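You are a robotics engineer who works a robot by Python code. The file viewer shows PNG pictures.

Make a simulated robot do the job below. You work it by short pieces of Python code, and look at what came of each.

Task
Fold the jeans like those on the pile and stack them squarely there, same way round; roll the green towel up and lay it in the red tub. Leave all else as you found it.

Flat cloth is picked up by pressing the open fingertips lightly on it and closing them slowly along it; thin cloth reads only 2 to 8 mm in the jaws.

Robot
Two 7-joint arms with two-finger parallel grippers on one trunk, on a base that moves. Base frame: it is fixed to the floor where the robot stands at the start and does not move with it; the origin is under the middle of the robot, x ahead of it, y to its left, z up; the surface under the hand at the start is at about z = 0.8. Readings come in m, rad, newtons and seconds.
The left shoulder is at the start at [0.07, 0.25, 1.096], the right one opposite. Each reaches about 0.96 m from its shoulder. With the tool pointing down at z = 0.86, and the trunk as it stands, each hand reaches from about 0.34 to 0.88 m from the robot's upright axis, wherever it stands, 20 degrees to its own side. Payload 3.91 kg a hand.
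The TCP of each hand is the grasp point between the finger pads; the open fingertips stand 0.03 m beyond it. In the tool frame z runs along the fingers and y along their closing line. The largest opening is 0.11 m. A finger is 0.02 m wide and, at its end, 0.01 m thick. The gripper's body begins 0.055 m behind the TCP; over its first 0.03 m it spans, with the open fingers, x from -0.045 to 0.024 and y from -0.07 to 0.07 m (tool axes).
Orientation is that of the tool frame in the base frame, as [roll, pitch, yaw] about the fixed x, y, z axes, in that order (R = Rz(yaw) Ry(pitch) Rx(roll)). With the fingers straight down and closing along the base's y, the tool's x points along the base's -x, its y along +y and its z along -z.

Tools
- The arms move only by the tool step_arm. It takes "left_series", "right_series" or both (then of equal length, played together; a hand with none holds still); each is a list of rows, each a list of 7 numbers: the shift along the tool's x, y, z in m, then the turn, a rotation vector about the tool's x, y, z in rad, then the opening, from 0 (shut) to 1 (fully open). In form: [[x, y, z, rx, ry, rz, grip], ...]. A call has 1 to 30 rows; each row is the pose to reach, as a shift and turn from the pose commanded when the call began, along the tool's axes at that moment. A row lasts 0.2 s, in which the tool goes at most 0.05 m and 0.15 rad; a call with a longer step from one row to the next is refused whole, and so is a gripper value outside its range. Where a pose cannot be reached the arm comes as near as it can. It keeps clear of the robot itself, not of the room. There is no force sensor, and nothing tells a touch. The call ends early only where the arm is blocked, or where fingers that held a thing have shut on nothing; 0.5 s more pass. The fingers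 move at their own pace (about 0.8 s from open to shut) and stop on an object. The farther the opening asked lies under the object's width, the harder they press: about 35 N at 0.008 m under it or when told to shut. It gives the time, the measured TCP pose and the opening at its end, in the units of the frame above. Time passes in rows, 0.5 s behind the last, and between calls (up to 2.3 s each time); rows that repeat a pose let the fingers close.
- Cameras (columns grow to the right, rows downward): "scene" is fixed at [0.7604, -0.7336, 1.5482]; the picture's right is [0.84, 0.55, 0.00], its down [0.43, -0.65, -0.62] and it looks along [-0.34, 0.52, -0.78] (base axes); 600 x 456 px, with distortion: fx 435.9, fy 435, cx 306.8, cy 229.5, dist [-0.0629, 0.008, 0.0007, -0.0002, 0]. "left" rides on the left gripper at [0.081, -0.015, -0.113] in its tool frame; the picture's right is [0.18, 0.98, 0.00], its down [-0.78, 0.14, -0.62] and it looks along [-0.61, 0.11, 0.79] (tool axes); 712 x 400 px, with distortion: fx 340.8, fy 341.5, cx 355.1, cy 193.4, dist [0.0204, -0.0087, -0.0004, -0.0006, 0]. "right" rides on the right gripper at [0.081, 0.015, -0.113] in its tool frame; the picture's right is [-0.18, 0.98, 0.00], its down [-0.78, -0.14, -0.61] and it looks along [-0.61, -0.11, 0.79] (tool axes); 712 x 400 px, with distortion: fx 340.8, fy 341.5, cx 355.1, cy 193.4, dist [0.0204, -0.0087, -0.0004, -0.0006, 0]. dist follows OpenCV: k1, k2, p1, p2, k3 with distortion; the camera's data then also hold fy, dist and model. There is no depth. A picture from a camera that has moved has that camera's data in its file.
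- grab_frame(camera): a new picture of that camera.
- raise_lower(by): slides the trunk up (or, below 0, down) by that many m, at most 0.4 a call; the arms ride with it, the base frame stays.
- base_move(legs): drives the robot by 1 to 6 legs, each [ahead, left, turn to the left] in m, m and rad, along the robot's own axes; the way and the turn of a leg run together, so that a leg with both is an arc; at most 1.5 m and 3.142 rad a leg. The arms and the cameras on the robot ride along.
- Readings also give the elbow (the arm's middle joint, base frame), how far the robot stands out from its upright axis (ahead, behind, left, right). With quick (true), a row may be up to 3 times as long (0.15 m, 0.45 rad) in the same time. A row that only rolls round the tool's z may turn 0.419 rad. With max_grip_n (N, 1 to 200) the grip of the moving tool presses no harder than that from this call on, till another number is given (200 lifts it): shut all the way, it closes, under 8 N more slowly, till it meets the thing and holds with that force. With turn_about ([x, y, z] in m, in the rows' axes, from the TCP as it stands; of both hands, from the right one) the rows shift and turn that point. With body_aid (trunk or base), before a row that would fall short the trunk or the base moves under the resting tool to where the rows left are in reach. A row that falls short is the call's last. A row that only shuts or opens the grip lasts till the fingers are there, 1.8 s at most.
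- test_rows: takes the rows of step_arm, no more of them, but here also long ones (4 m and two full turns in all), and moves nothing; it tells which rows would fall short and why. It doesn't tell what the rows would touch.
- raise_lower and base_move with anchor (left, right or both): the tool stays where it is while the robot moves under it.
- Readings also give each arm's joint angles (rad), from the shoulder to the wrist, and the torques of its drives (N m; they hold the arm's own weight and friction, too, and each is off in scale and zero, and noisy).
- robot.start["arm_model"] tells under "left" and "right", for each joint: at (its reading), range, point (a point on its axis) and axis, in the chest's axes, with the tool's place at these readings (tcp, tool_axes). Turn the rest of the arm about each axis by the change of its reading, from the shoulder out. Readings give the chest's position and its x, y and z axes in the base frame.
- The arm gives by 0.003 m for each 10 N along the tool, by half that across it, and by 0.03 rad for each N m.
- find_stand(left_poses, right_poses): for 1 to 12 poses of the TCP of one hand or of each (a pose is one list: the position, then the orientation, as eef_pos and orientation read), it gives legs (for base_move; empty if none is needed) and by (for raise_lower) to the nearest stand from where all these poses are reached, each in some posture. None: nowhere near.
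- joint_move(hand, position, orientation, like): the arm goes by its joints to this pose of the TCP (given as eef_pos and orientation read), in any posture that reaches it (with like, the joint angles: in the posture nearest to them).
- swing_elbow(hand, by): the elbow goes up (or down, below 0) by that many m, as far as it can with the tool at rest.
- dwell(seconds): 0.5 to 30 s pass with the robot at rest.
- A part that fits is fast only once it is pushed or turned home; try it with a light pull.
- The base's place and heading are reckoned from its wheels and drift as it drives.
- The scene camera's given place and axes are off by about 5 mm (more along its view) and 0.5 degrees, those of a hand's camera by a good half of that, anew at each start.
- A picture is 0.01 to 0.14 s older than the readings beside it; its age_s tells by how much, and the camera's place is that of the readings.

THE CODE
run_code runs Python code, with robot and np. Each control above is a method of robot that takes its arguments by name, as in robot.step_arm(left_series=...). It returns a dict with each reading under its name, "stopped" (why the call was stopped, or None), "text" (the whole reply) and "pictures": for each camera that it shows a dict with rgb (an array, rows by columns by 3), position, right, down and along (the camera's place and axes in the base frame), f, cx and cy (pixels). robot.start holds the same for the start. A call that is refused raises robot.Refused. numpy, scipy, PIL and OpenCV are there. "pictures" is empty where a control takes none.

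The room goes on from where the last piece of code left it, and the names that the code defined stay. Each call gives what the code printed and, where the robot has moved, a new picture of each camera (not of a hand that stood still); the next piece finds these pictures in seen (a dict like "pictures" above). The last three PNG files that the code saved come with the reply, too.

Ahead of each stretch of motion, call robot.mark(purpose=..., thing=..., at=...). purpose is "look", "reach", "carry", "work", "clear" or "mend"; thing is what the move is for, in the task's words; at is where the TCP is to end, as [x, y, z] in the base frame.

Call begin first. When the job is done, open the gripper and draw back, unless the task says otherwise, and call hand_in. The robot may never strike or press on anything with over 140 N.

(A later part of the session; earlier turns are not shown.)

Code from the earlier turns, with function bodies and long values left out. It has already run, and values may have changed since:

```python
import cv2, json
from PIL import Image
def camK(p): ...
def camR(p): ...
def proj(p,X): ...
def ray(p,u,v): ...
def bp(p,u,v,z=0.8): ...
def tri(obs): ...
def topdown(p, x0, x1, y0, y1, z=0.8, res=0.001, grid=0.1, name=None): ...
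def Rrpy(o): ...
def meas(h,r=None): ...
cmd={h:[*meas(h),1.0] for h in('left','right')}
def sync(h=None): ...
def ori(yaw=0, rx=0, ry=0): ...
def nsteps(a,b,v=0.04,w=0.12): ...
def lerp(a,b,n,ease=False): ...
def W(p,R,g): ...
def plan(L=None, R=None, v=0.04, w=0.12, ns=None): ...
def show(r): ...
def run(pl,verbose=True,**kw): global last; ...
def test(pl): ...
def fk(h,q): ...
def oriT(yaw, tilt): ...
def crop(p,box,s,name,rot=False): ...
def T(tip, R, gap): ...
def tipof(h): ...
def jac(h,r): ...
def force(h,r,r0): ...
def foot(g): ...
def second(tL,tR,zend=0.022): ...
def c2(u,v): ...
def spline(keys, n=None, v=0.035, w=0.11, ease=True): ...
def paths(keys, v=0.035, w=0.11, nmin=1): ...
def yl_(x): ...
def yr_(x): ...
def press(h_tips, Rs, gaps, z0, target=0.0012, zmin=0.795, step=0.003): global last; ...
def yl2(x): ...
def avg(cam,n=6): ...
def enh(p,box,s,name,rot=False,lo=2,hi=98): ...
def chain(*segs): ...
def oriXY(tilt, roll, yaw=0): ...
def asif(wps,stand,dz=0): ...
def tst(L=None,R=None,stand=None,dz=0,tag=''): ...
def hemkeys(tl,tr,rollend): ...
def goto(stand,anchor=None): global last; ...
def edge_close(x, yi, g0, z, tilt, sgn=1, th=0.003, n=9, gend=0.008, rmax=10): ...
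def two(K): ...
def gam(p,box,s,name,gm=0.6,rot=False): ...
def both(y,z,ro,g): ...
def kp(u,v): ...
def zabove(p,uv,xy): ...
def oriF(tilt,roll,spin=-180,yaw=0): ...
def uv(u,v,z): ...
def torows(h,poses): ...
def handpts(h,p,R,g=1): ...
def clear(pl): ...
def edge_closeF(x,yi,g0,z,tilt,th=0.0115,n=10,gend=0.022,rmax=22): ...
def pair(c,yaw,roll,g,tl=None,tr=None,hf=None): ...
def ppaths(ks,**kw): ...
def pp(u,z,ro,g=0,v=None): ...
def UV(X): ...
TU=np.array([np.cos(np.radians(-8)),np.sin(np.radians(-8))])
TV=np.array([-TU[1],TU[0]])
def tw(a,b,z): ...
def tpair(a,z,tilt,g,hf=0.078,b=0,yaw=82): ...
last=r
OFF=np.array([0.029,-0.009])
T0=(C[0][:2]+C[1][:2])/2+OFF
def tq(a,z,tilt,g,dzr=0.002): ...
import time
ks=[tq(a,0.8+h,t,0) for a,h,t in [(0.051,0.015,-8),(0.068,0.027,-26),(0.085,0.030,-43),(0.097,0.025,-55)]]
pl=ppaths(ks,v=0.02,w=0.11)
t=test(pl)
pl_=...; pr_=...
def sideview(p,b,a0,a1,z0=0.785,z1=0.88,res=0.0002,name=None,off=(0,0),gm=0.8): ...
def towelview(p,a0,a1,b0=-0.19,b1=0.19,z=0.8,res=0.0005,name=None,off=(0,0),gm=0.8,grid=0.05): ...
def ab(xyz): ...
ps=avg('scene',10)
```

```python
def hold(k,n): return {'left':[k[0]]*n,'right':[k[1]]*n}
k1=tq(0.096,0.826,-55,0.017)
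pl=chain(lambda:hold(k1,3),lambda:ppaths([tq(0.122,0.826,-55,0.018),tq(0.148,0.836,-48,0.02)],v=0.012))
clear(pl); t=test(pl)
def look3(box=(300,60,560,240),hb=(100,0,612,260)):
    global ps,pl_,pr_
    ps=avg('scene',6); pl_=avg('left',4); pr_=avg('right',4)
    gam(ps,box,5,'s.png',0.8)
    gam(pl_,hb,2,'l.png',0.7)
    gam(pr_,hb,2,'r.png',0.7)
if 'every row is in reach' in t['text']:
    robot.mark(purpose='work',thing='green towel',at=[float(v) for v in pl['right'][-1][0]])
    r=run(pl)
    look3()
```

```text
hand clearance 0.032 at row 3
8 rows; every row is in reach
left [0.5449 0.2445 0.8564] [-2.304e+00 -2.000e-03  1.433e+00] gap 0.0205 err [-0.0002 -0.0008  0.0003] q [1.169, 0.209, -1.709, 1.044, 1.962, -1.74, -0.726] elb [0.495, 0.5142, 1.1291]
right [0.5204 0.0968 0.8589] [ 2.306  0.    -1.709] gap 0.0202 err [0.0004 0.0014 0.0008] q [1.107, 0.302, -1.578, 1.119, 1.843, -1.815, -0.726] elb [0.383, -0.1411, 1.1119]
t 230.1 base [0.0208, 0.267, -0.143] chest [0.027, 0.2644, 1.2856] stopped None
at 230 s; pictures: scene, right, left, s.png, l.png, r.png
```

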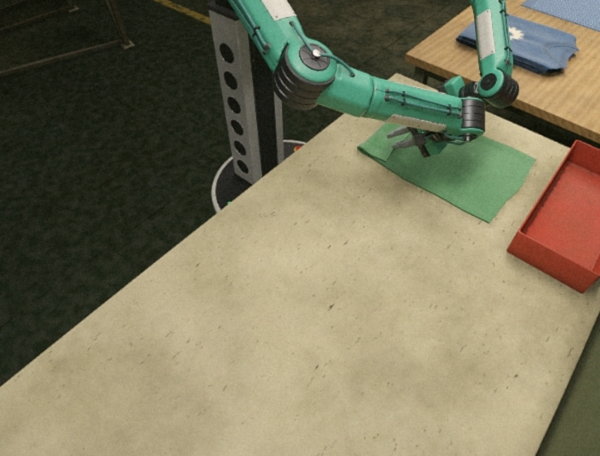

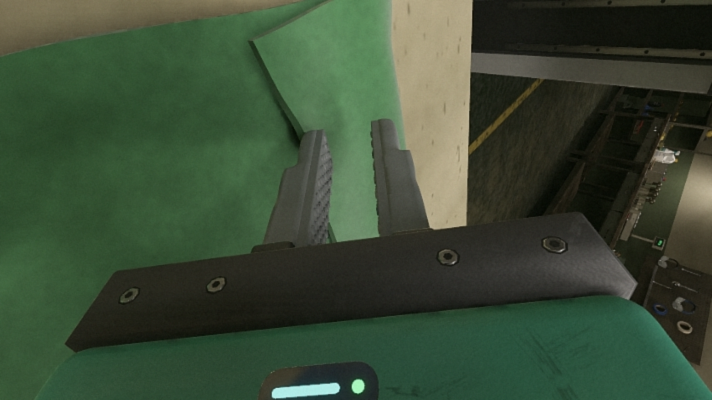

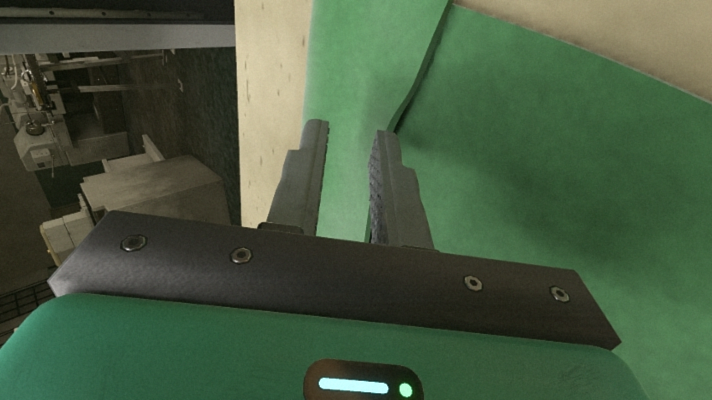

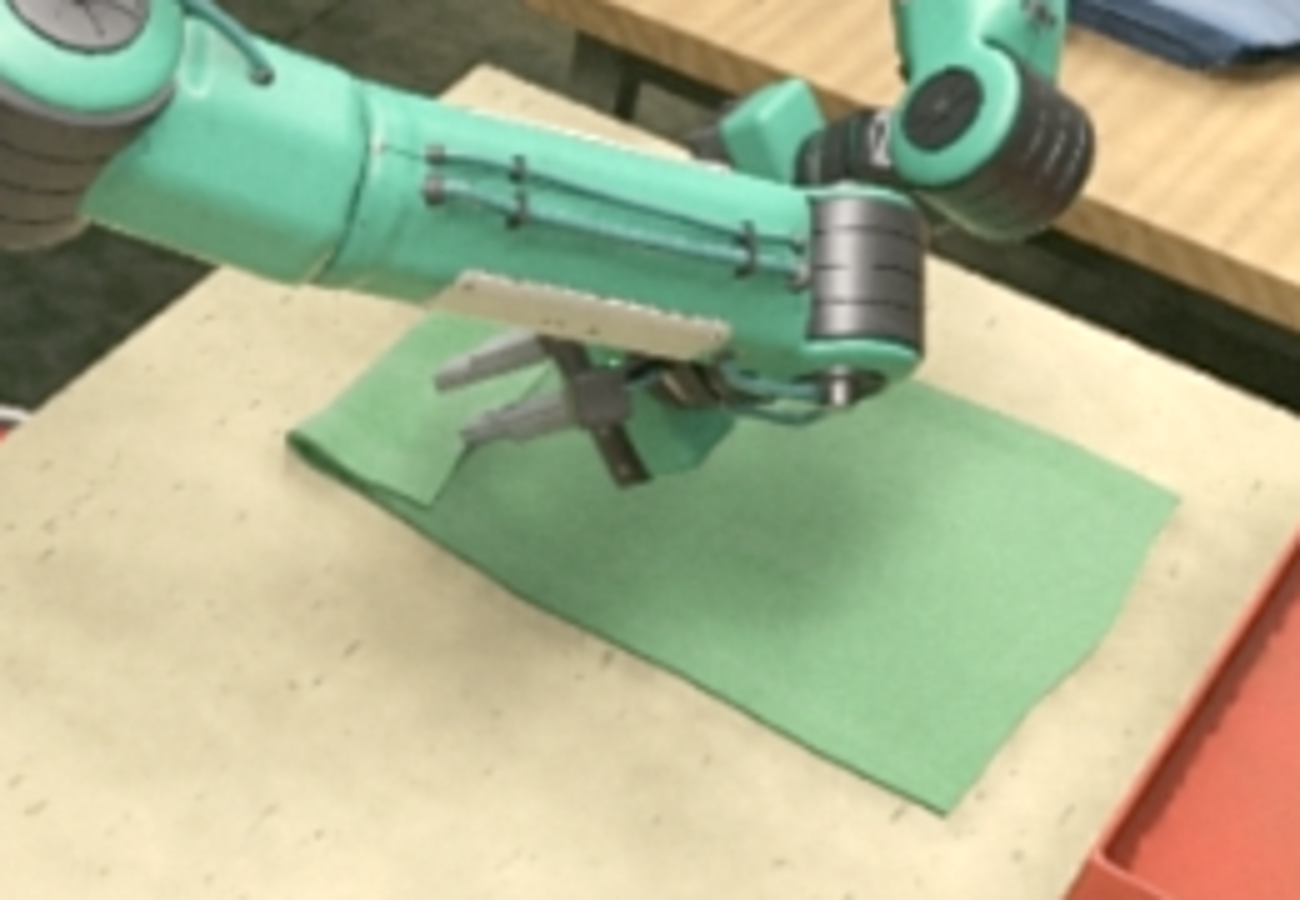

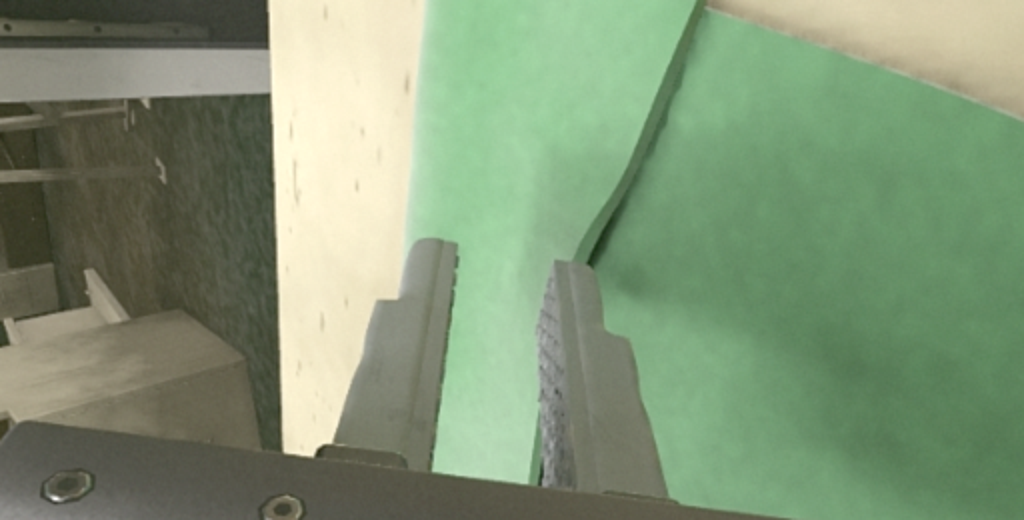

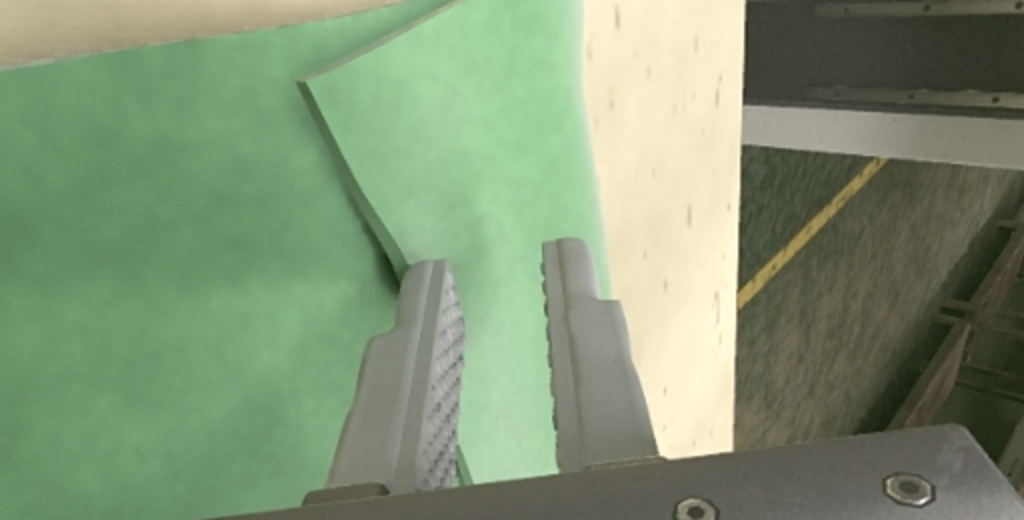

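```python
sideview(ps,-0.135,0.03,0.23,name='a.png',off=OFF[:2])
L_=towelview(pl_,0.02,0.25,-0.05,0.2,z=0.809,res=0.0004,grid=0.02)
R_=towelview(pr_,0.02,0.25,-0.2,0.05,z=0.811,res=0.0004,grid=0.02)
Image.fromarray(np.hstack([L_,R_])).save('b.png')
try:
    import numba; print('numba',numba.__version__)
except Exception as e: print(e)
import os,shutil; print(os.cpu_count(), shutil.which('gcc'), shutil.which('cc'), shutil.which('g++'))
```

```text
No module named 'numba'
2 None None None
at 230 s; pictures: a.png, b.png
```

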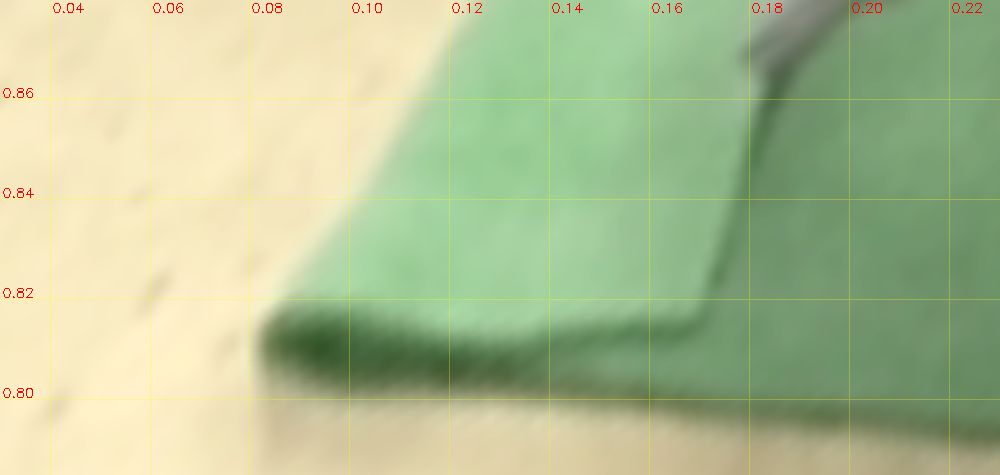

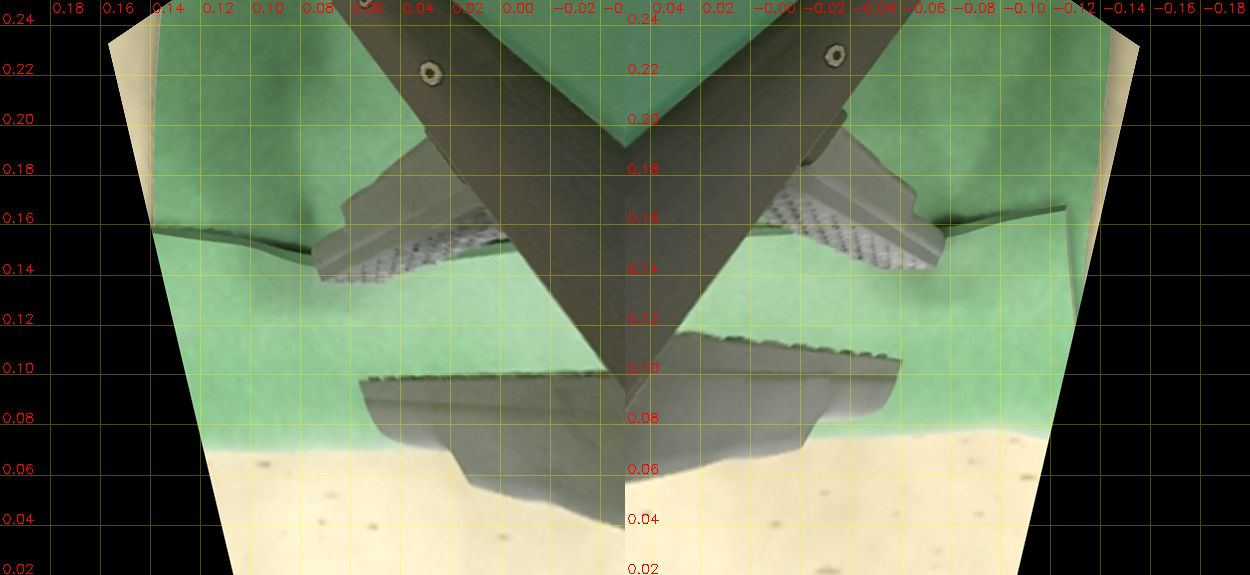

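```python
DZ={'left':0.0,'right':0.0033}; BH={'left':0.078,'right':-0.074}
def fp(h,a,z,tilt,g,ref=0,gc=None):
    th=np.radians(tilt); a=a-ref*g/2*np.cos(th); z=z-ref*g/2*np.sin(th)
    return T(tw(a,BH[h],z+DZ[h]),oriF(0,-tilt,-180 if h=='left' else 0,82),g if gc is None else gc)
def fpp(a,z,tilt,g,ref=0,da=0.003,gc=None):
    return fp('left',a-da/2,z,tilt,g,ref,gc),fp('right',a+da/2,z,tilt,g,ref,gc)
def fing(h):
    p,R=meas(h); g=last[h+'_finger_gap']; tip=p+0.03*R.apply([0,0,1]); y=R.apply([0,1,0])
    if y[:2]@TU<0: y=-y
    zt=R.apply([0,0,1]); tl=np.degrees(np.arctan2(zt[:2]@TU,-zt[2]))
    o=np.array([0,0,DZ[h]])
    print(h,'rear',np.round(ab(tip-y*g/2)-o,4),'front',np.round(ab(tip+y*g/2)-o,4),'tilt %.1f gap %.4f'%(tl,g),'give',np.round(p-cmd[h][0],4))
ks=[fpp(0.138,0.846,-26,0.045,0,0.006),fpp(0.146,0.828,-2,0.072,1,0.008),fpp(0.146,0.815,2.5,0.072,1,0.008)]
pl=chain(lambda:ppaths(ks,v=0.025,w=0.12),lambda:ppaths([fpp(0.146,0.8052,2.5,0.072,1,0.008)],v=0.005))
clear(pl); t=test(pl)
if 'every row is in reach' in t['text']:
    robot.mark(purpose='reach',thing='green towel',at=[float(v) for v in pl['right'][-1][0]])
    r=run(pl); fing('left'); fing('right')
    look3()
```

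```text
hand clearance 0.032 at row 0
12 rows; every row is in reach
left [0.4786 0.2557 0.835 ] [ 3.096e+00 -2.000e-03  1.428e+00] gap 0.0724 err [ 0.0001 -0.001   0.0014] q [1.253, 0.431, -1.922, 1.859, 1.079, -1.215, 0.01] elb [0.4949, 0.6, 1.164]
right [0.4659 0.1066 0.8385] [-3.098e+00 -2.000e-03 -1.714e+00] gap 0.0722 err [0.0006 0.0015 0.0016] q [1.122, 0.552, -1.745, 1.885, 1.018, -1.316, -0.129] elb [0.3381, -0.2282, 1.1308]
t 233.0 base [0.0209, 0.267, -0.143] chest [0.0253, 0.2647, 1.2862] stopped None
left rear [0.0702 0.0772 0.8034] front [0.1425 0.0769 0.8067] tilt 2.6 gap 0.0724 give [ 0.0001 -0.001   0.0014]
right rear [ 0.0784 -0.0724  0.8037] front [ 0.1505 -0.0726  0.8068] tilt 2.5 gap 0.0722 give [0.0006 0.0015 0.0016]
at 233 s; pictures: scene, right, left, s.png, l.png, r.png
```

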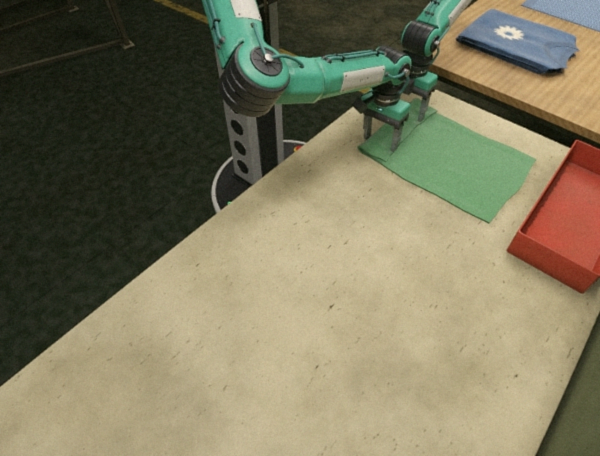

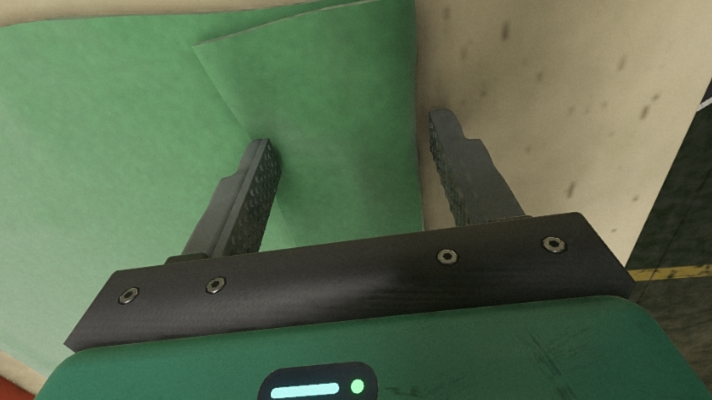

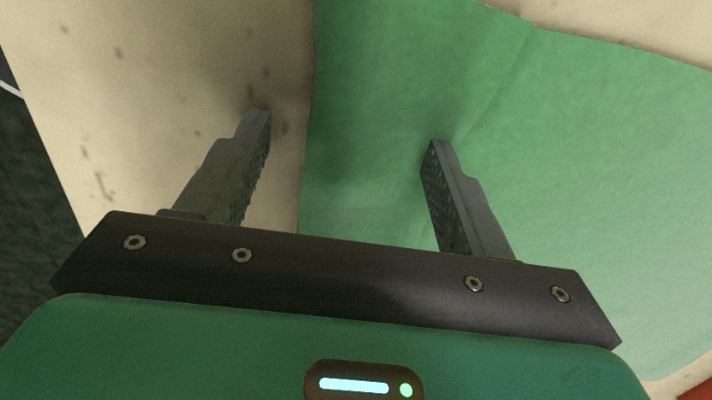

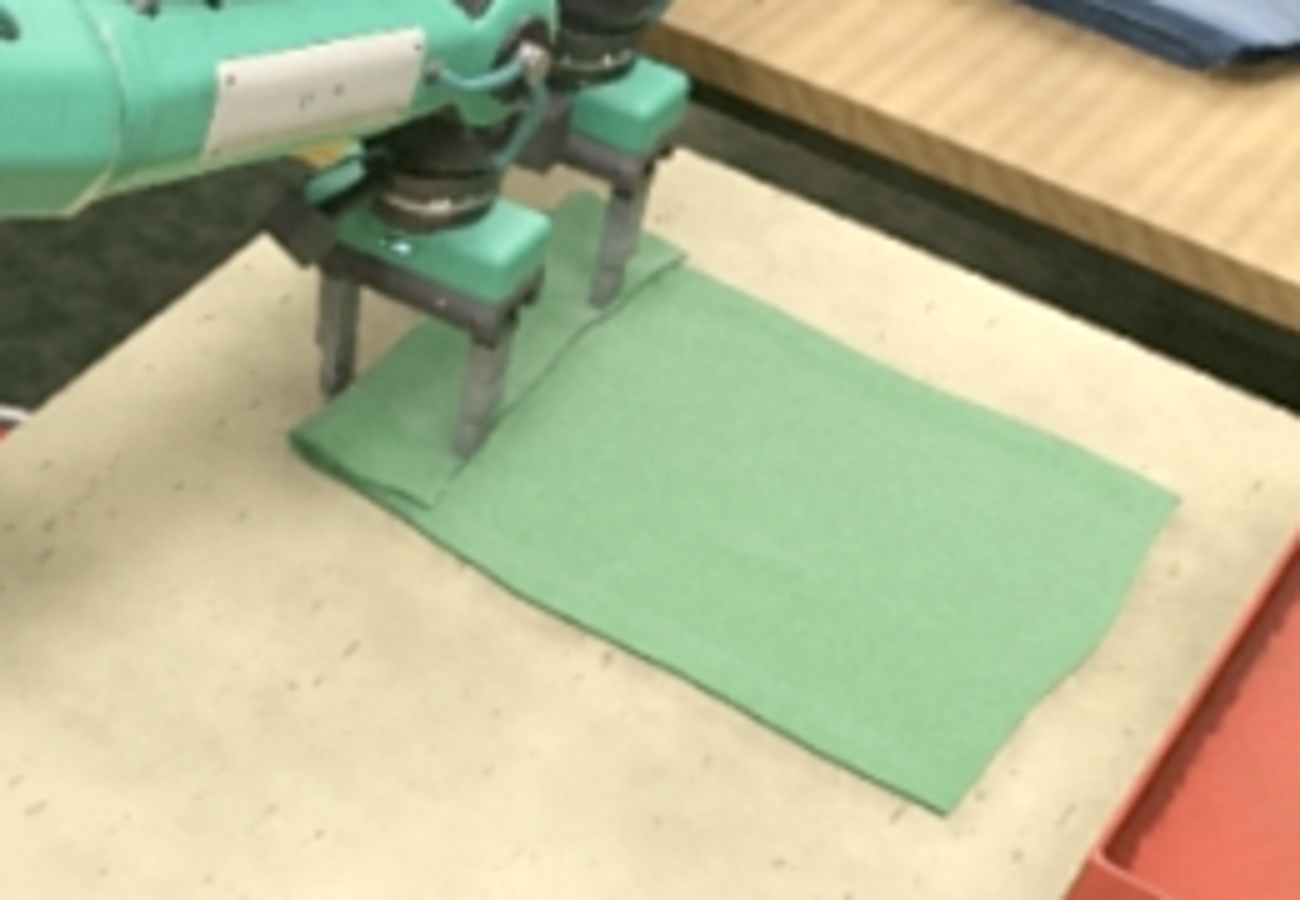

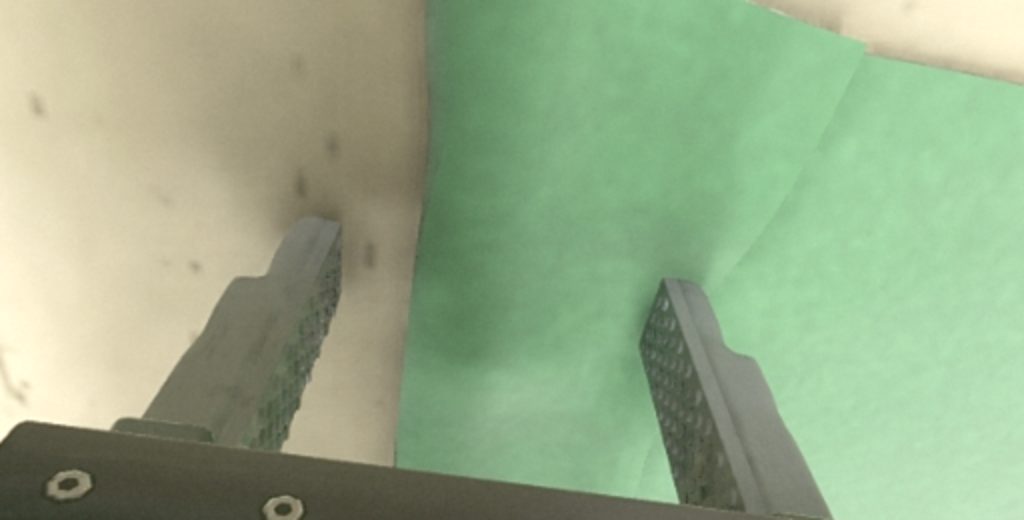

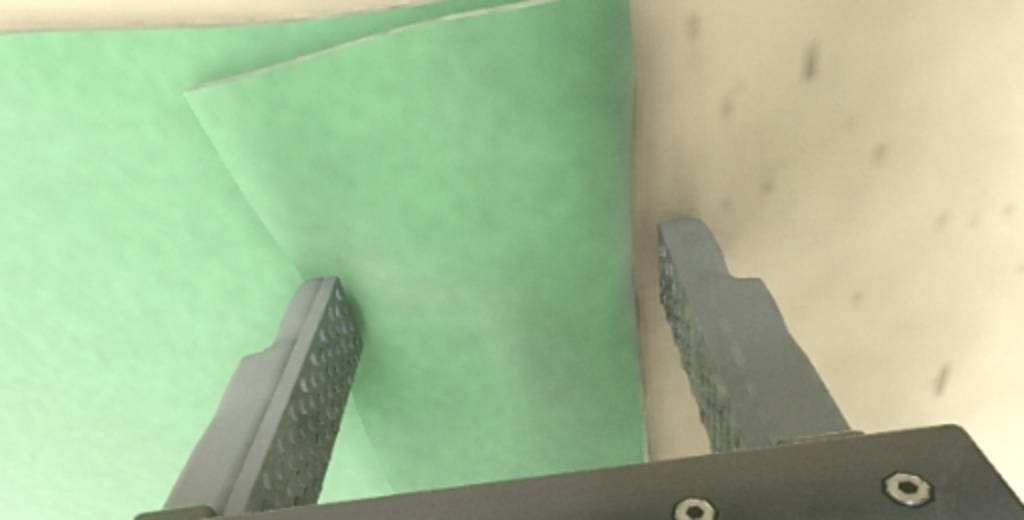

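```python
def rows(ks): return {'left':[k[0] for k in ks],'right':[k[1] for k in ks]}
ks=[]
for s in np.linspace(0,1,8)[1:]:
    g=0.072+(0.036-0.072)*s; af=0.146+(0.114-0.146)*s
    ks.append(fpp(af,0.8052,np.degrees(np.arctan(0.0035/(g+0.01))),g,1,0.008-0.005*s))
pl=rows(ks)
robot.mark(purpose='work',thing='green towel',at=[float(v) for v in pl['right'][-1][0]])
r=run(pl); fing('left'); fing('right')
look3()
```

```text
left [0.4666 0.258  0.8355] [3.061e+00 2.000e-03 1.431e+00] gap 0.0355 err [ 0.0004 -0.0005  0.0018] q [1.244, 0.438, -1.932, 1.908, 1.012, -1.225, 0.073] elb [0.4931, 0.604, 1.1608]
right [0.4486 0.1087 0.8385] [-3.063e+00 -3.000e-03 -1.714e+00] gap 0.0351 err [0.0006 0.0012 0.0015] q [1.107, 0.564, -1.759, 1.946, 0.946, -1.33, -0.065] elb [0.333, -0.232, 1.127]
t 234.9 base [0.0209, 0.267, -0.143] chest [0.0256, 0.2647, 1.2861] stopped None
left rear [0.0775 0.0775 0.8042] front [0.1129 0.0775 0.807 ] tilt 4.6 gap 0.0355 give [ 0.0004 -0.0005  0.0018]
right rear [ 0.0806 -0.0728  0.8039] front [ 0.1156 -0.0729  0.8067] tilt 4.5 gap 0.0351 give [0.0006 0.0012 0.0015]
at 235 s; pictures: scene, right, left, s.png, l.png, r.png
```

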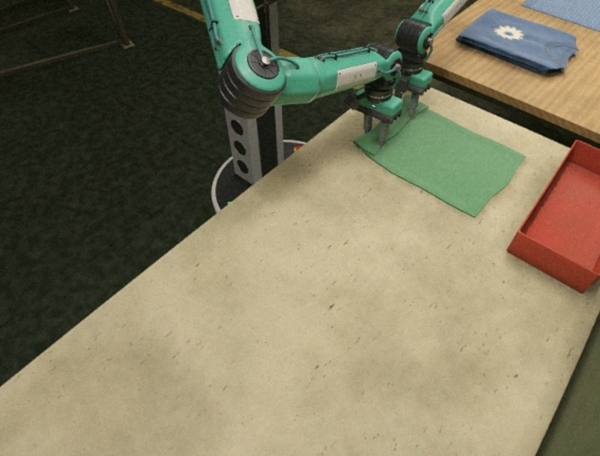

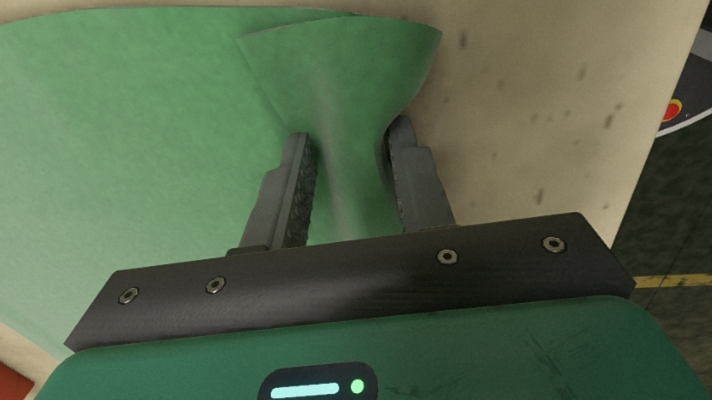

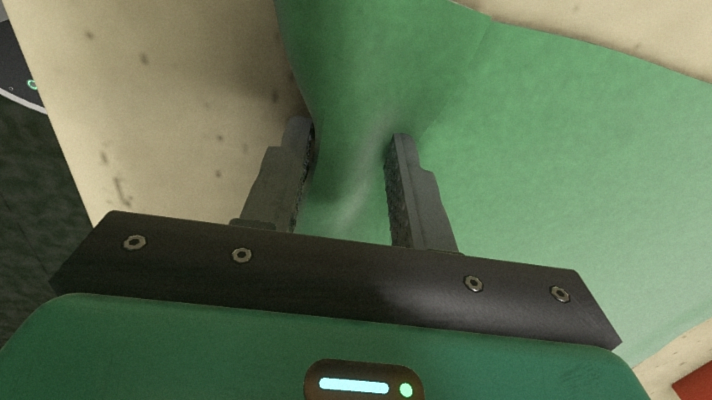

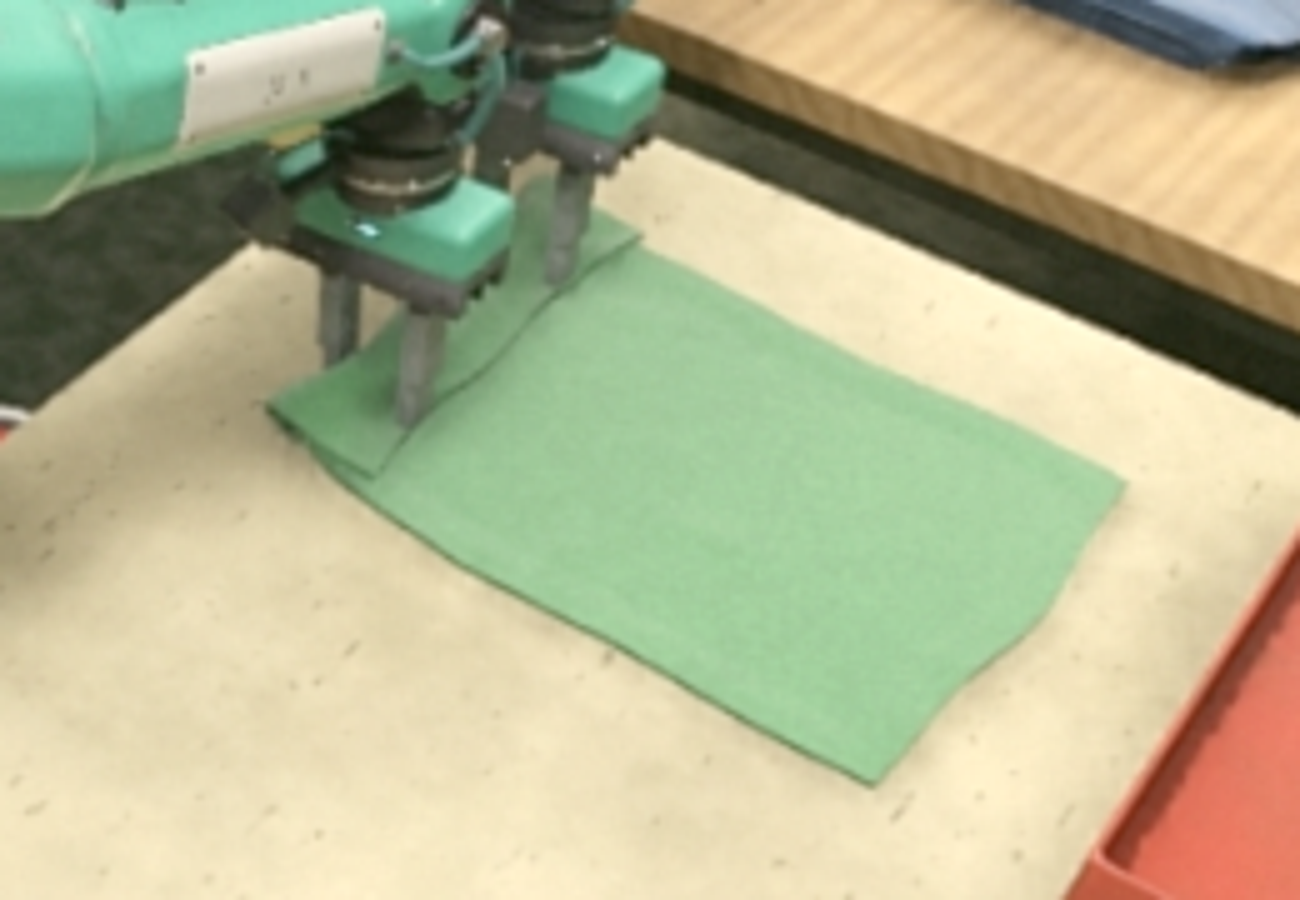

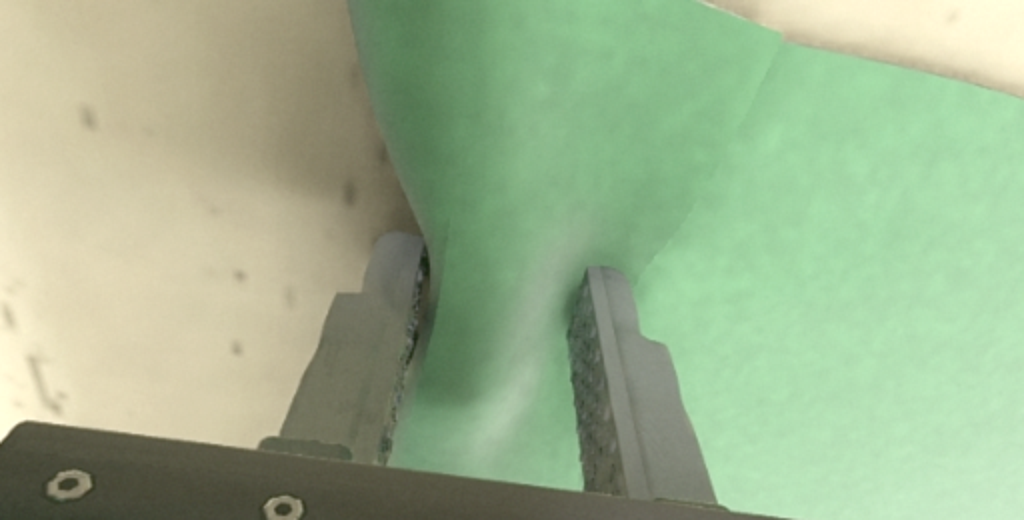

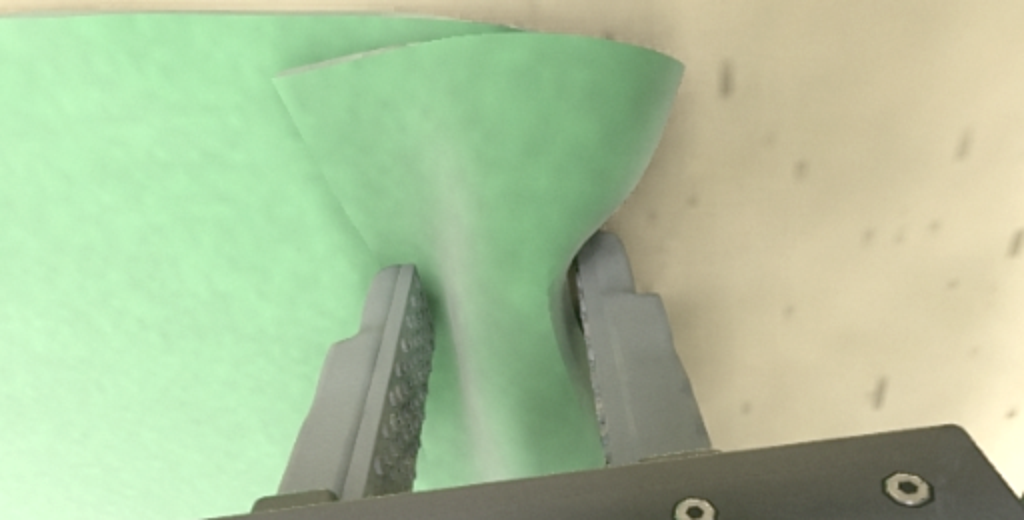

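```python
src=r'''
import numpy as np
from scipy.linalg import cho_factor, cho_solve
from PIL import Image, ImageDraw
class Sim:
    # units: cm, weight per length 1
    def __init__(s,x,c=1.5,th=0.38,mu=0.9,mut=0.6,muf=1.2,ds=None):
        s.x=x.copy(); s.N=len(x); s.ds=ds or np.linalg.norm(np.diff(x,axis=0),axis=1).mean()
        s.B=c**3; s.th=th; s.mu=mu; s.mut=mut; s.muf=muf; s.v=np.zeros_like(x); s.kc=1500.; s.ks=3e4
        s.hand=np.array([0,30.,0,5.]); s.dt=0.04; s.rf=0.2
        N=s.N; s.seg=np.array([(i,i+1) for i in range(N-1)]+[(N+k*6+j,N+k*6+j+1) for k in range(2) for j in range(5)])
        P=np.arange(N+12)[:,None]; A=s.seg[None,:,0]; Bq=s.seg[None,:,1]
        s.mask=((P<N)&(A<N)&((P<A-1)|(P>Bq+1)))|((P<N)&(A>=N))|((P>=N)&(A<N))
        s.isf=((P>=N)|(A>=N))
    def fing(s,hand):
        a,z,t,g=hand; t=np.radians(t); d=np.array([np.sin(t),-np.cos(t)]); y=np.array([np.cos(t),np.sin(t)]); r=s.rf; o=[]
        for sg in(-1,1):
            for u,w in[(r,8.5),(r,r),(1-r,r),(1-r,2+r),(1.5-r,2.2+r),(2-r,8.5)]:
                o.append(np.array([a,z])+sg*(g/2+u)*y-w*d)
        return np.array(o)
    def pairs(s,X,margin):
        a=X[s.seg[:,0]]; e=X[s.seg[:,1]]-a
        D=X[:,None]-a[None]; t=np.clip((D*e[None]).sum(2)/(e*e).sum(1)[None],0,1)
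        d=np.linalg.norm(D-t[...,None]*e[None],axis=2); r=np.where(s.isf,s.th/2+s.rf,s.th)
        p,k=np.nonzero(s.mask&(d<r+margin)); return p,s.seg[k,0],s.seg[k,1],r[p,k],s.isf[p,k]
    def geo(s,X,pr):
        p,i,j,r,f=pr; e=X[j]-X[i]; D=X[p]-X[i]; t=np.clip((D*e).sum(1)/(e*e).sum(1),0,1)
        v=D-t[:,None]*e; d=np.linalg.norm(v,axis=1)+1e-12; return t,v/d[:,None],r-d
    def step(s,hand):
        N=s.N; M=N+12; X0=np.vstack([s.x,s.fing(s.hand)]); X=np.vstack([s.x,s.fing(hand)]); s.hand=np.array(hand,float)
        m=s.ds/981/s.dt**2+0.3*s.ds; xt=s.x+0.5*s.v*s.dt; ds=s.ds; eps=0.004
        def lag(Xl):
            pr=s.pairs(Xl,0); t,n,pen=s.geo(Xl,pr); K=len(t); J=np.zeros((K,M,2)); tg=np.c_[-n[:,1],n[:,0]]; k=np.arange(K)
            J[k,pr[0]]+=tg; J[k,pr[1]]-=(1-t)[:,None]*tg; J[k,pr[2]]-=t[:,None]*tg
            lam=s.kc*pen*np.where(pr[4],s.muf,s.mu)
            it=np.nonzero(Xl[:N,1]<s.th/2)[0]; J2=np.zeros((len(it),M,2)); J2[np.arange(len(it)),it,0]=1
            return np.vstack([J,J2]).reshape(-1,2*M),np.r_[lam,s.mut*s.kc*(s.th/2-Xl[it,1])]
        Jf,lam=lag(X0)
        def en(X,pr,grad=False):
            x=X[:N]; e=np.diff(x,axis=0); l=np.linalg.norm(e,axis=1); n=e/l[:,None]
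            an=np.arctan2(n[:-1,0]*n[1:,1]-n[:-1,1]*n[1:,0],(n[:-1]*n[1:]).sum(1))
            t,cn,pen=s.geo(X,pr); pen=np.maximum(pen,0); pt=np.maximum(s.th/2-x[:,1],0)
            u=Jf@(X-X0).ravel(); q=np.sqrt(u*u+eps*eps)
            E=0.5*m*((x-xt)**2).sum()+ds*x[:,1].sum()+0.5*s.ks*((l-ds)**2).sum()+0.5*s.B/ds*(an**2).sum()+0.5*s.kc*((pen**2).sum()+(pt**2).sum())+(lam*q).sum()
            if not grad: return E
            k=np.arange(N-1); Js=np.zeros((N-1,N,2)); Js[k,k]=-n; Js[k,k+1]=n; Js=Js.reshape(N-1,-1)
            pp=np.c_[-n[:,1],n[:,0]]/l[:,None]; Ja=np.zeros((N-1,N,2)); Ja[k,k]=-pp; Ja[k,k+1]=pp; Ja=Ja.reshape(N-1,-1); Jb=Ja[1:]-Ja[:-1]
            a=pen>0; K=a.sum(); Jc=np.zeros((K,M,2)); kk=np.arange(K); c=cn[a]; tt=t[a][:,None]
            Jc[kk,pr[0][a]]+=c; Jc[kk,pr[1][a]]-=(1-tt)*c; Jc[kk,pr[2][a]]-=tt*c; Jc=Jc.reshape(K,2*M)[:,:2*N]; F=Jf[:,:2*N]
            g=m*(x-xt).ravel(); g[1::2]+=ds-s.kc*pt
            g+=Js.T@(s.ks*(l-ds))+Jb.T@(s.B/ds*an)-Jc.T@(s.kc*pen[a])+F.T@(lam*u/q)
            H=s.ks*Js.T@Js+s.B/ds*Jb.T@Jb+s.kc*Jc.T@Jc+(F.T*(lam/q))@F+(Ja.T*(np.maximum(s.ks*(l-ds),0)*l))@Ja
            dg=np.full(2*N,m); dg[1::2]+=s.kc*(pt>0); H[np.diag_indices(2*N)]+=dg
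            return E,g,H
        for it in range(24):
            if it in(8,16):
                Jf,lam=lag(X)
            pr=s.pairs(X,0.3); E,g,H=en(X,pr,True); d=-cho_solve(cho_factor(H,check_finite=False),g,check_finite=False).reshape(N,2)
            mx=np.abs(d).max(); al=min(1,0.1/mx)
            for ls in range(7):
                Y=X.copy(); Y[:N]+=al*d
                if en(Y,pr)<E: break
                al*=0.4
            X=Y
            if mx<1.5e-3 and it>2: break
        s.v=(X[:N]-s.x)/s.dt; s.x=X[:N].copy()
    def move(s,hand,rate=0.07):
        h0=s.hand.copy(); hand=np.array(hand,float); d=hand-h0
        n=max(1,int(np.ceil((np.hypot(d[0],d[1])+abs(d[3])/2+np.radians(abs(d[2]))*(max(hand[3],h0[3])/2+1.5))/rate)))
        for i in range(n):
            h=h0+d*(i+1)/n
            if i<n-1 and np.abs(s.v).max()<0.3 and s.far(h): s.hand=h; continue
            s.step(h)
    def far(s,h):
        pr=s.pairs(np.vstack([s.x,s.fing(h)]),0.12); return not pr[4].any()
    def settle(s,n=25):
        for i in range(n):
            s.step(s.hand)
            if i>3 and np.abs(s.v).max()<0.15: break
    def turn(s):
        e=np.diff(s.x,axis=0); a=np.unwrap(np.arctan2(e[:,1],e[:,0])); return np.degrees(a[-1]-a[0])
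    def draw(s,a0=None,txt='',W=16,Hh=8,sc=18):
        a0=s.x[:,0].min()-4 if a0 is None else a0
        im=Image.new('RGB',(W*sc,int((Hh+.5)*sc)),'white'); d=ImageDraw.Draw(im); f=lambda P:[((p[0]-a0)*sc,(Hh-p[1])*sc) for p in P]
        for a in range(int(np.ceil(a0)),int(a0+W)+1):
            if a%2==0: d.line(f([(a,0),(a,Hh)]),fill=(225,225,225)); d.text(f([(a,0)])[0],str(a),fill='black')
        d.line(f([(a0,0),(a0+W,0)]),fill='brown'); F=s.fing(s.hand)
        for k in range(2): d.polygon(f(F[6*k:6*k+6]),fill=(150,150,150)); d.line(f(F[6*k:6*k+6]),fill=(150,150,150),width=int(2*s.rf*sc),joint='curve')
        d.line(f(s.x),fill=(0,150,0),width=3,joint='curve'); p=f(s.x[:1])[0]; d.ellipse([p[0]-3,p[1]-3,p[0]+3,p[1]+3],fill='red')
        d.text((2,2),txt+' %.0f'%s.turn(),fill='blue'); d.rectangle([0,0,im.width-1,im.height-1],outline='black'); return im
def sheet(ims,nc,name):
    w,h=ims[0].size; nr=(len(ims)+nc-1)//nc; o=Image.new('RGB',(w*nc,h*nr),'white')
    for i,im in enumerate(ims): o.paste(im,((i%nc)*w,(i//nc)*h))
    o.save(name)
def flap(L,w,apex=8.,ds=1.0,r=0.7):
    n=int(round(L/ds))+1; ss=np.arange(n)*ds; st=w-r; o=[]
    for u in ss:
        if u<st: o.append((apex+r+st-u,0.2+2*r))
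        elif u<st+np.pi*r: t=(u-st)/r; o.append((apex+r-r*np.sin(t),0.2+r+r*np.cos(t)))
        else: o.append((apex+r+u-st-np.pi*r,0.2))
    return np.array(o)
'''
CS={}; exec(src,CS); Sim=CS['Sim']; sheet=CS['sheet']; flap=CS['flap']
t0=time.time(); ims=[]
for c in (1.0,1.3,1.6):
    for w in (8,6,5,4):
        s=Sim(flap(46,w),c=c,ds=1.0); s.settle(60); ims.append(s.draw(4,'c %.1f w %d top %.2f'%(c,w,s.x[:,1].max()+0.17)))
sheet(ims,4,'a.png'); print(time.time()-t0)
```

```text
0.5019979476928711
at 235 s; pictures: a.png
```

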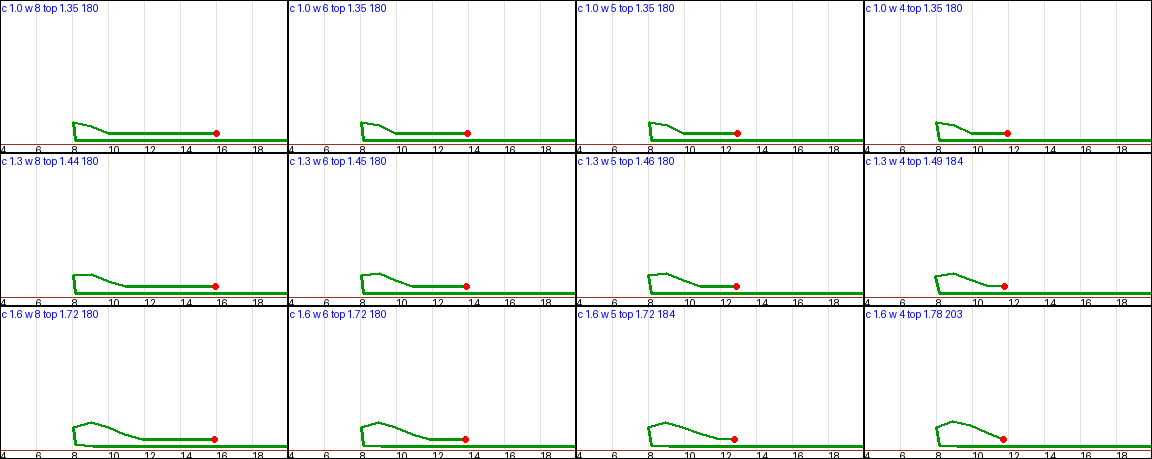

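```python
import copy
t0=time.time(); ims=[]
for c in (1.8,2.1):
    for w in (8,6,5,4):
        s=Sim(flap(46,w),c=c,ds=1.0)
        for i in range(80): s.step(s.hand)
        ims.append(s.draw(4,'c %.1f w %d top %.2f'%(c,w,s.x[:,1].max()+0.17)))
def H(a,z,t,g,ref=0):
    th=np.radians(t); return [a-ref*g/2*np.cos(th),z-ref*g/2*np.sin(th),t,g]
def state0(c=1.8,ds=1.0,**kw):
    s=Sim(flap(46,7.6,8.2,ds=ds),c=c,ds=ds,**kw); s.settle(60)
    s.hand=np.array(H(14.8,3,2.5,7.2,1)); s.move(H(14.8,0.68,2.5,7.2,1)); s.move(H(11.4,0.68,4.5,3.55,1)); s.settle(); return s
s0=state0(); ims.append(s0.draw(4,'now'))
sheet(ims,4,'a.png'); print(time.time()-t0, s0.x[-1])
```

```text
2.6075360774993896 [45.64730155  0.18933333]
at 235 s; pictures: a.png
```

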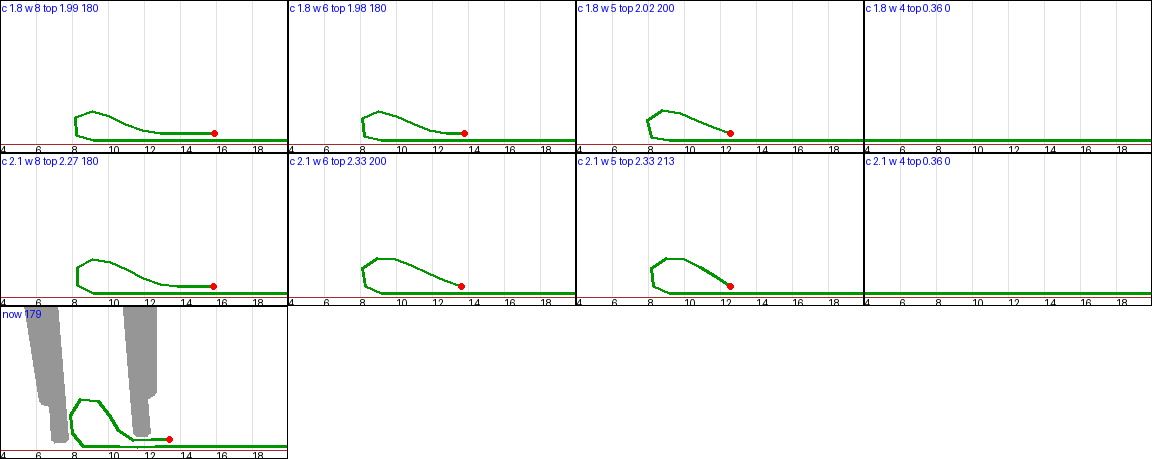

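```python
t0=time.time()
def play(s,steps,a0=None,tag=''):
    ims=[]
    for k in steps:
        s.move(k); 
        ims.append(s.draw(a0,tag))
    s.settle(40); ims.append(s.draw(a0,tag+' end')); return ims
ims=[]
keep={}
for c,zf in((1.8,0.48),(1.5,0.55)):
    s=Sim(flap(46,8,4.8),c=c,ds=1.0); s.settle(60)
    s.hand=np.array(H(13.3,3,2,9,1)); s.move(H(13.3,zf,2,9,1))
    st=[H(10.5,zf,3,6.2,1),H(8,zf,4,3.7,1),H(6.5,zf,6,2.2,1),H(5.6,zf,8,1.0,1),H(6.5,1.6,-25,1.0),H(7.5,2.0,-55,1.0),H(7.4,2.3,-55,1.8),H(11,2.4,-55,1.8),H(13,4,-45,2)]
    ims+=play(s,st,0,'c%.1f'%c); keep[c]=s
sheet(ims,5,'a.png'); print(time.time()-t0)
```

```text
2.9579694271087646
at 235 s; pictures: a.png
```

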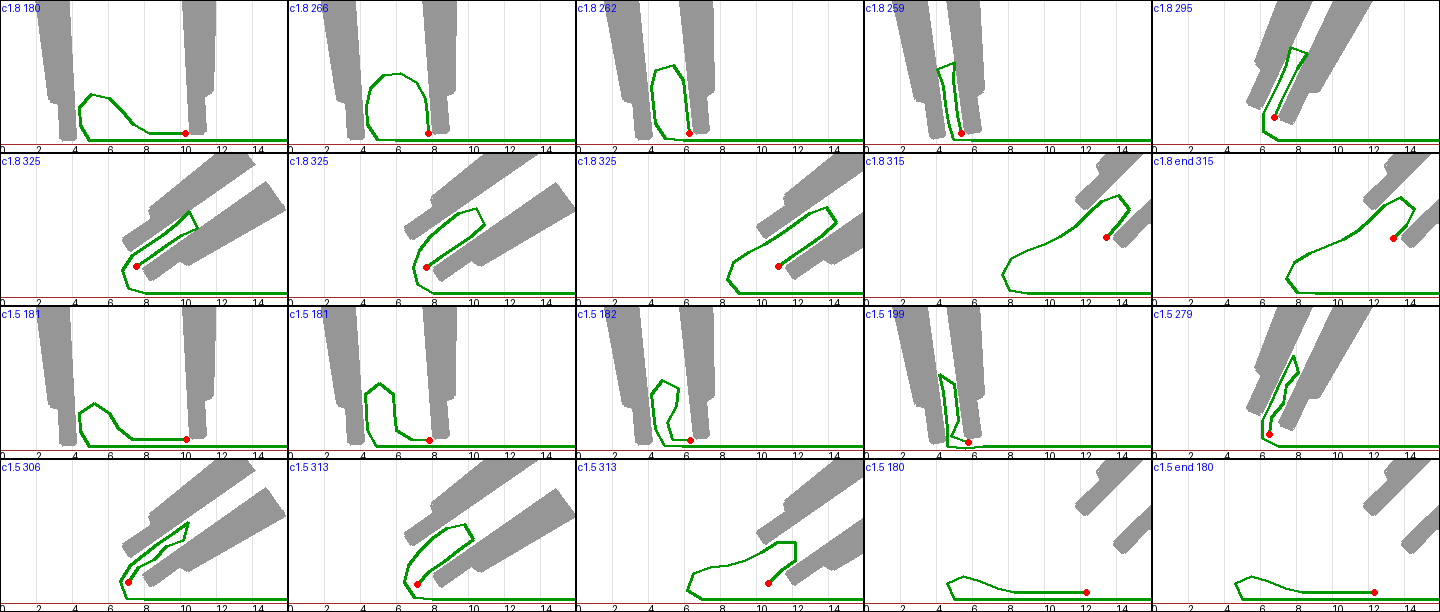

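```python
t0=time.time()
def arch(c=1.8,ds=1.0,zf=0.48,gend=3.7,**kw):
    s=Sim(flap(46,8,4.8,ds=ds),c=c,ds=ds,**kw); s.settle(60)
    s.hand=np.array(H(13.5,3,2,9.2,1)); s.move(H(13.5,zf,2,9.2,1)); s.move(H(4.3+gend,zf,4,gend,1)); return s
ims=[]
for c,ds in((1.8,1.0),(1.5,1.0),(1.7,1.4),(2.0,1.4)):
    s=arch(c,ds); ims.append(s.draw(2,'c%.1f'%c))
    st=[H(5.0,1.4,4,6,-1),H(6.5,2.6,4,8,-1),H(9,2.8,4,8,-1),H(12,2.2,4,8,-1),H(14,1.9,4,8,-1),H(14,5,4,8,-1)]
    ims+=play(s,st,2,'c%.1f'%c)
sheet([i.resize((i.width*3//4,i.height*3//4),Image.LANCZOS) for i in ims],8,'a.png'); print(time.time()-t0)
```

```text
3.928936719894409
at 235 s; pictures: a.png
```

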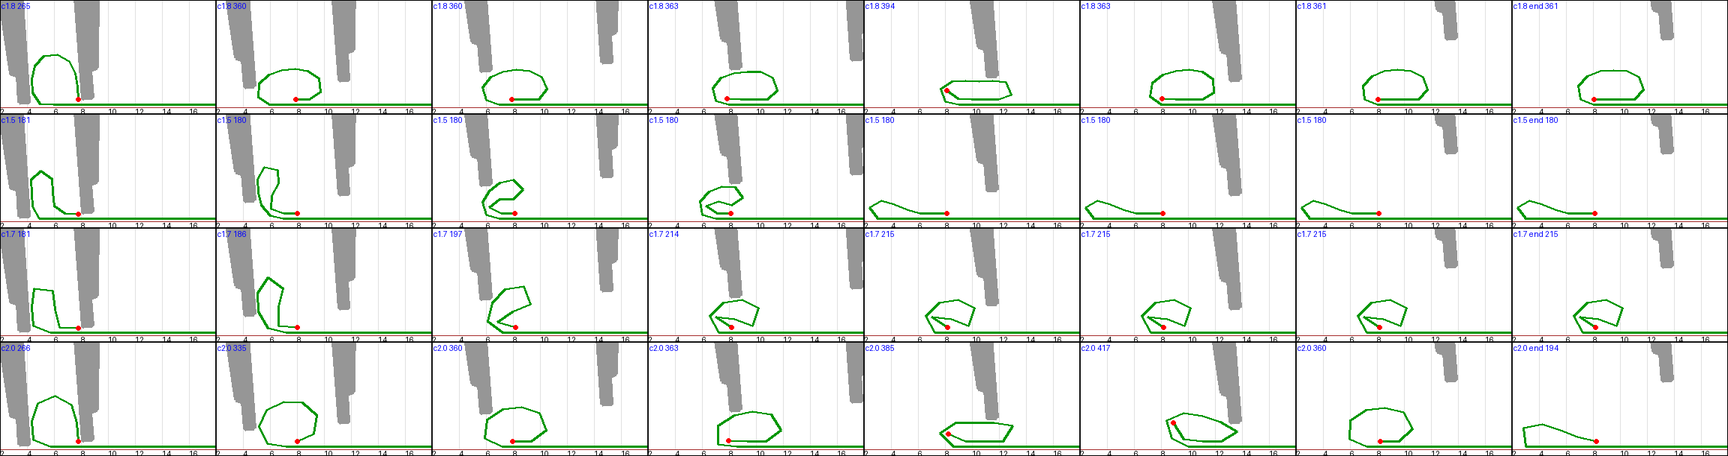

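```python
src2=src.replace("muf=1.2,ds=None):","muf=1.2,ds=None,kr=0.08):\n        s.kr=kr")
src2=src2.replace("        Jf,lam=lag(X0)\n","""        Jf,lam=lag(X0)
        n0=np.diff(s.x,axis=0); an0=np.arctan2(n0[:-1,0]*n0[1:,1]-n0[:-1,1]*n0[1:,0],(n0[:-1]*n0[1:]).sum(1)); Mf=s.B*s.kr
""")
src2=src2.replace("+(lam*q).sum()\n","+(lam*q).sum()\n            da=an-an0; qa=np.sqrt(da*da+0.002**2); E+=Mf*qa.sum()\n")
src2=src2.replace("Jb.T@(s.B/ds*an)","Jb.T@(s.B/ds*an+Mf*da/qa)").replace("s.B/ds*Jb.T@Jb","(Jb.T*(s.B/ds+Mf/qa))@Jb")
CS={}; exec(src2,CS); Sim=CS['Sim']
def spiral(L,P,tail=0,ds=1.0,th=0.42):
    ph=np.linspace(0,40,8000); r=P/2/np.pi+th*ph/2/np.pi; sl=np.r_[0,np.cumsum(0.5*(r[1:]+r[:-1])*np.diff(ph))]
    pe=np.interp(L-tail,sl,ph); re=np.interp(pe,ph,r); o=[]
    for u in np.arange(int(round(L/ds))+1)*ds:
        if u<=L-tail:
            p=np.interp(u,sl,ph); rr=np.interp(p,ph,r); t=p-pe; o.append((10+rr*np.sin(t),0.2+re-rr*np.cos(t)))
        else: o.append((10+u-(L-tail),0.2))
    return np.array(o)
t0=time.time(); ims=[]
for c in (1.5,1.8):
  for P in (7,9,11,13,16):
    s=Sim(spiral(46,P,2),c=c,ds=1.0)
    for i in range(80): s.step(s.hand)
    x=s.x[:-3]; ims.append(s.draw(2,'c%.1f P%d w %.1f h %.1f'%(c,P,np.ptp(x[:,0])+.35,np.ptp(x[:,1])+.35)))
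sheet(ims,5,'a.png'); print(time.time()-t0)
```

```text
2.8688130378723145
at 235 s; pictures: a.png
```

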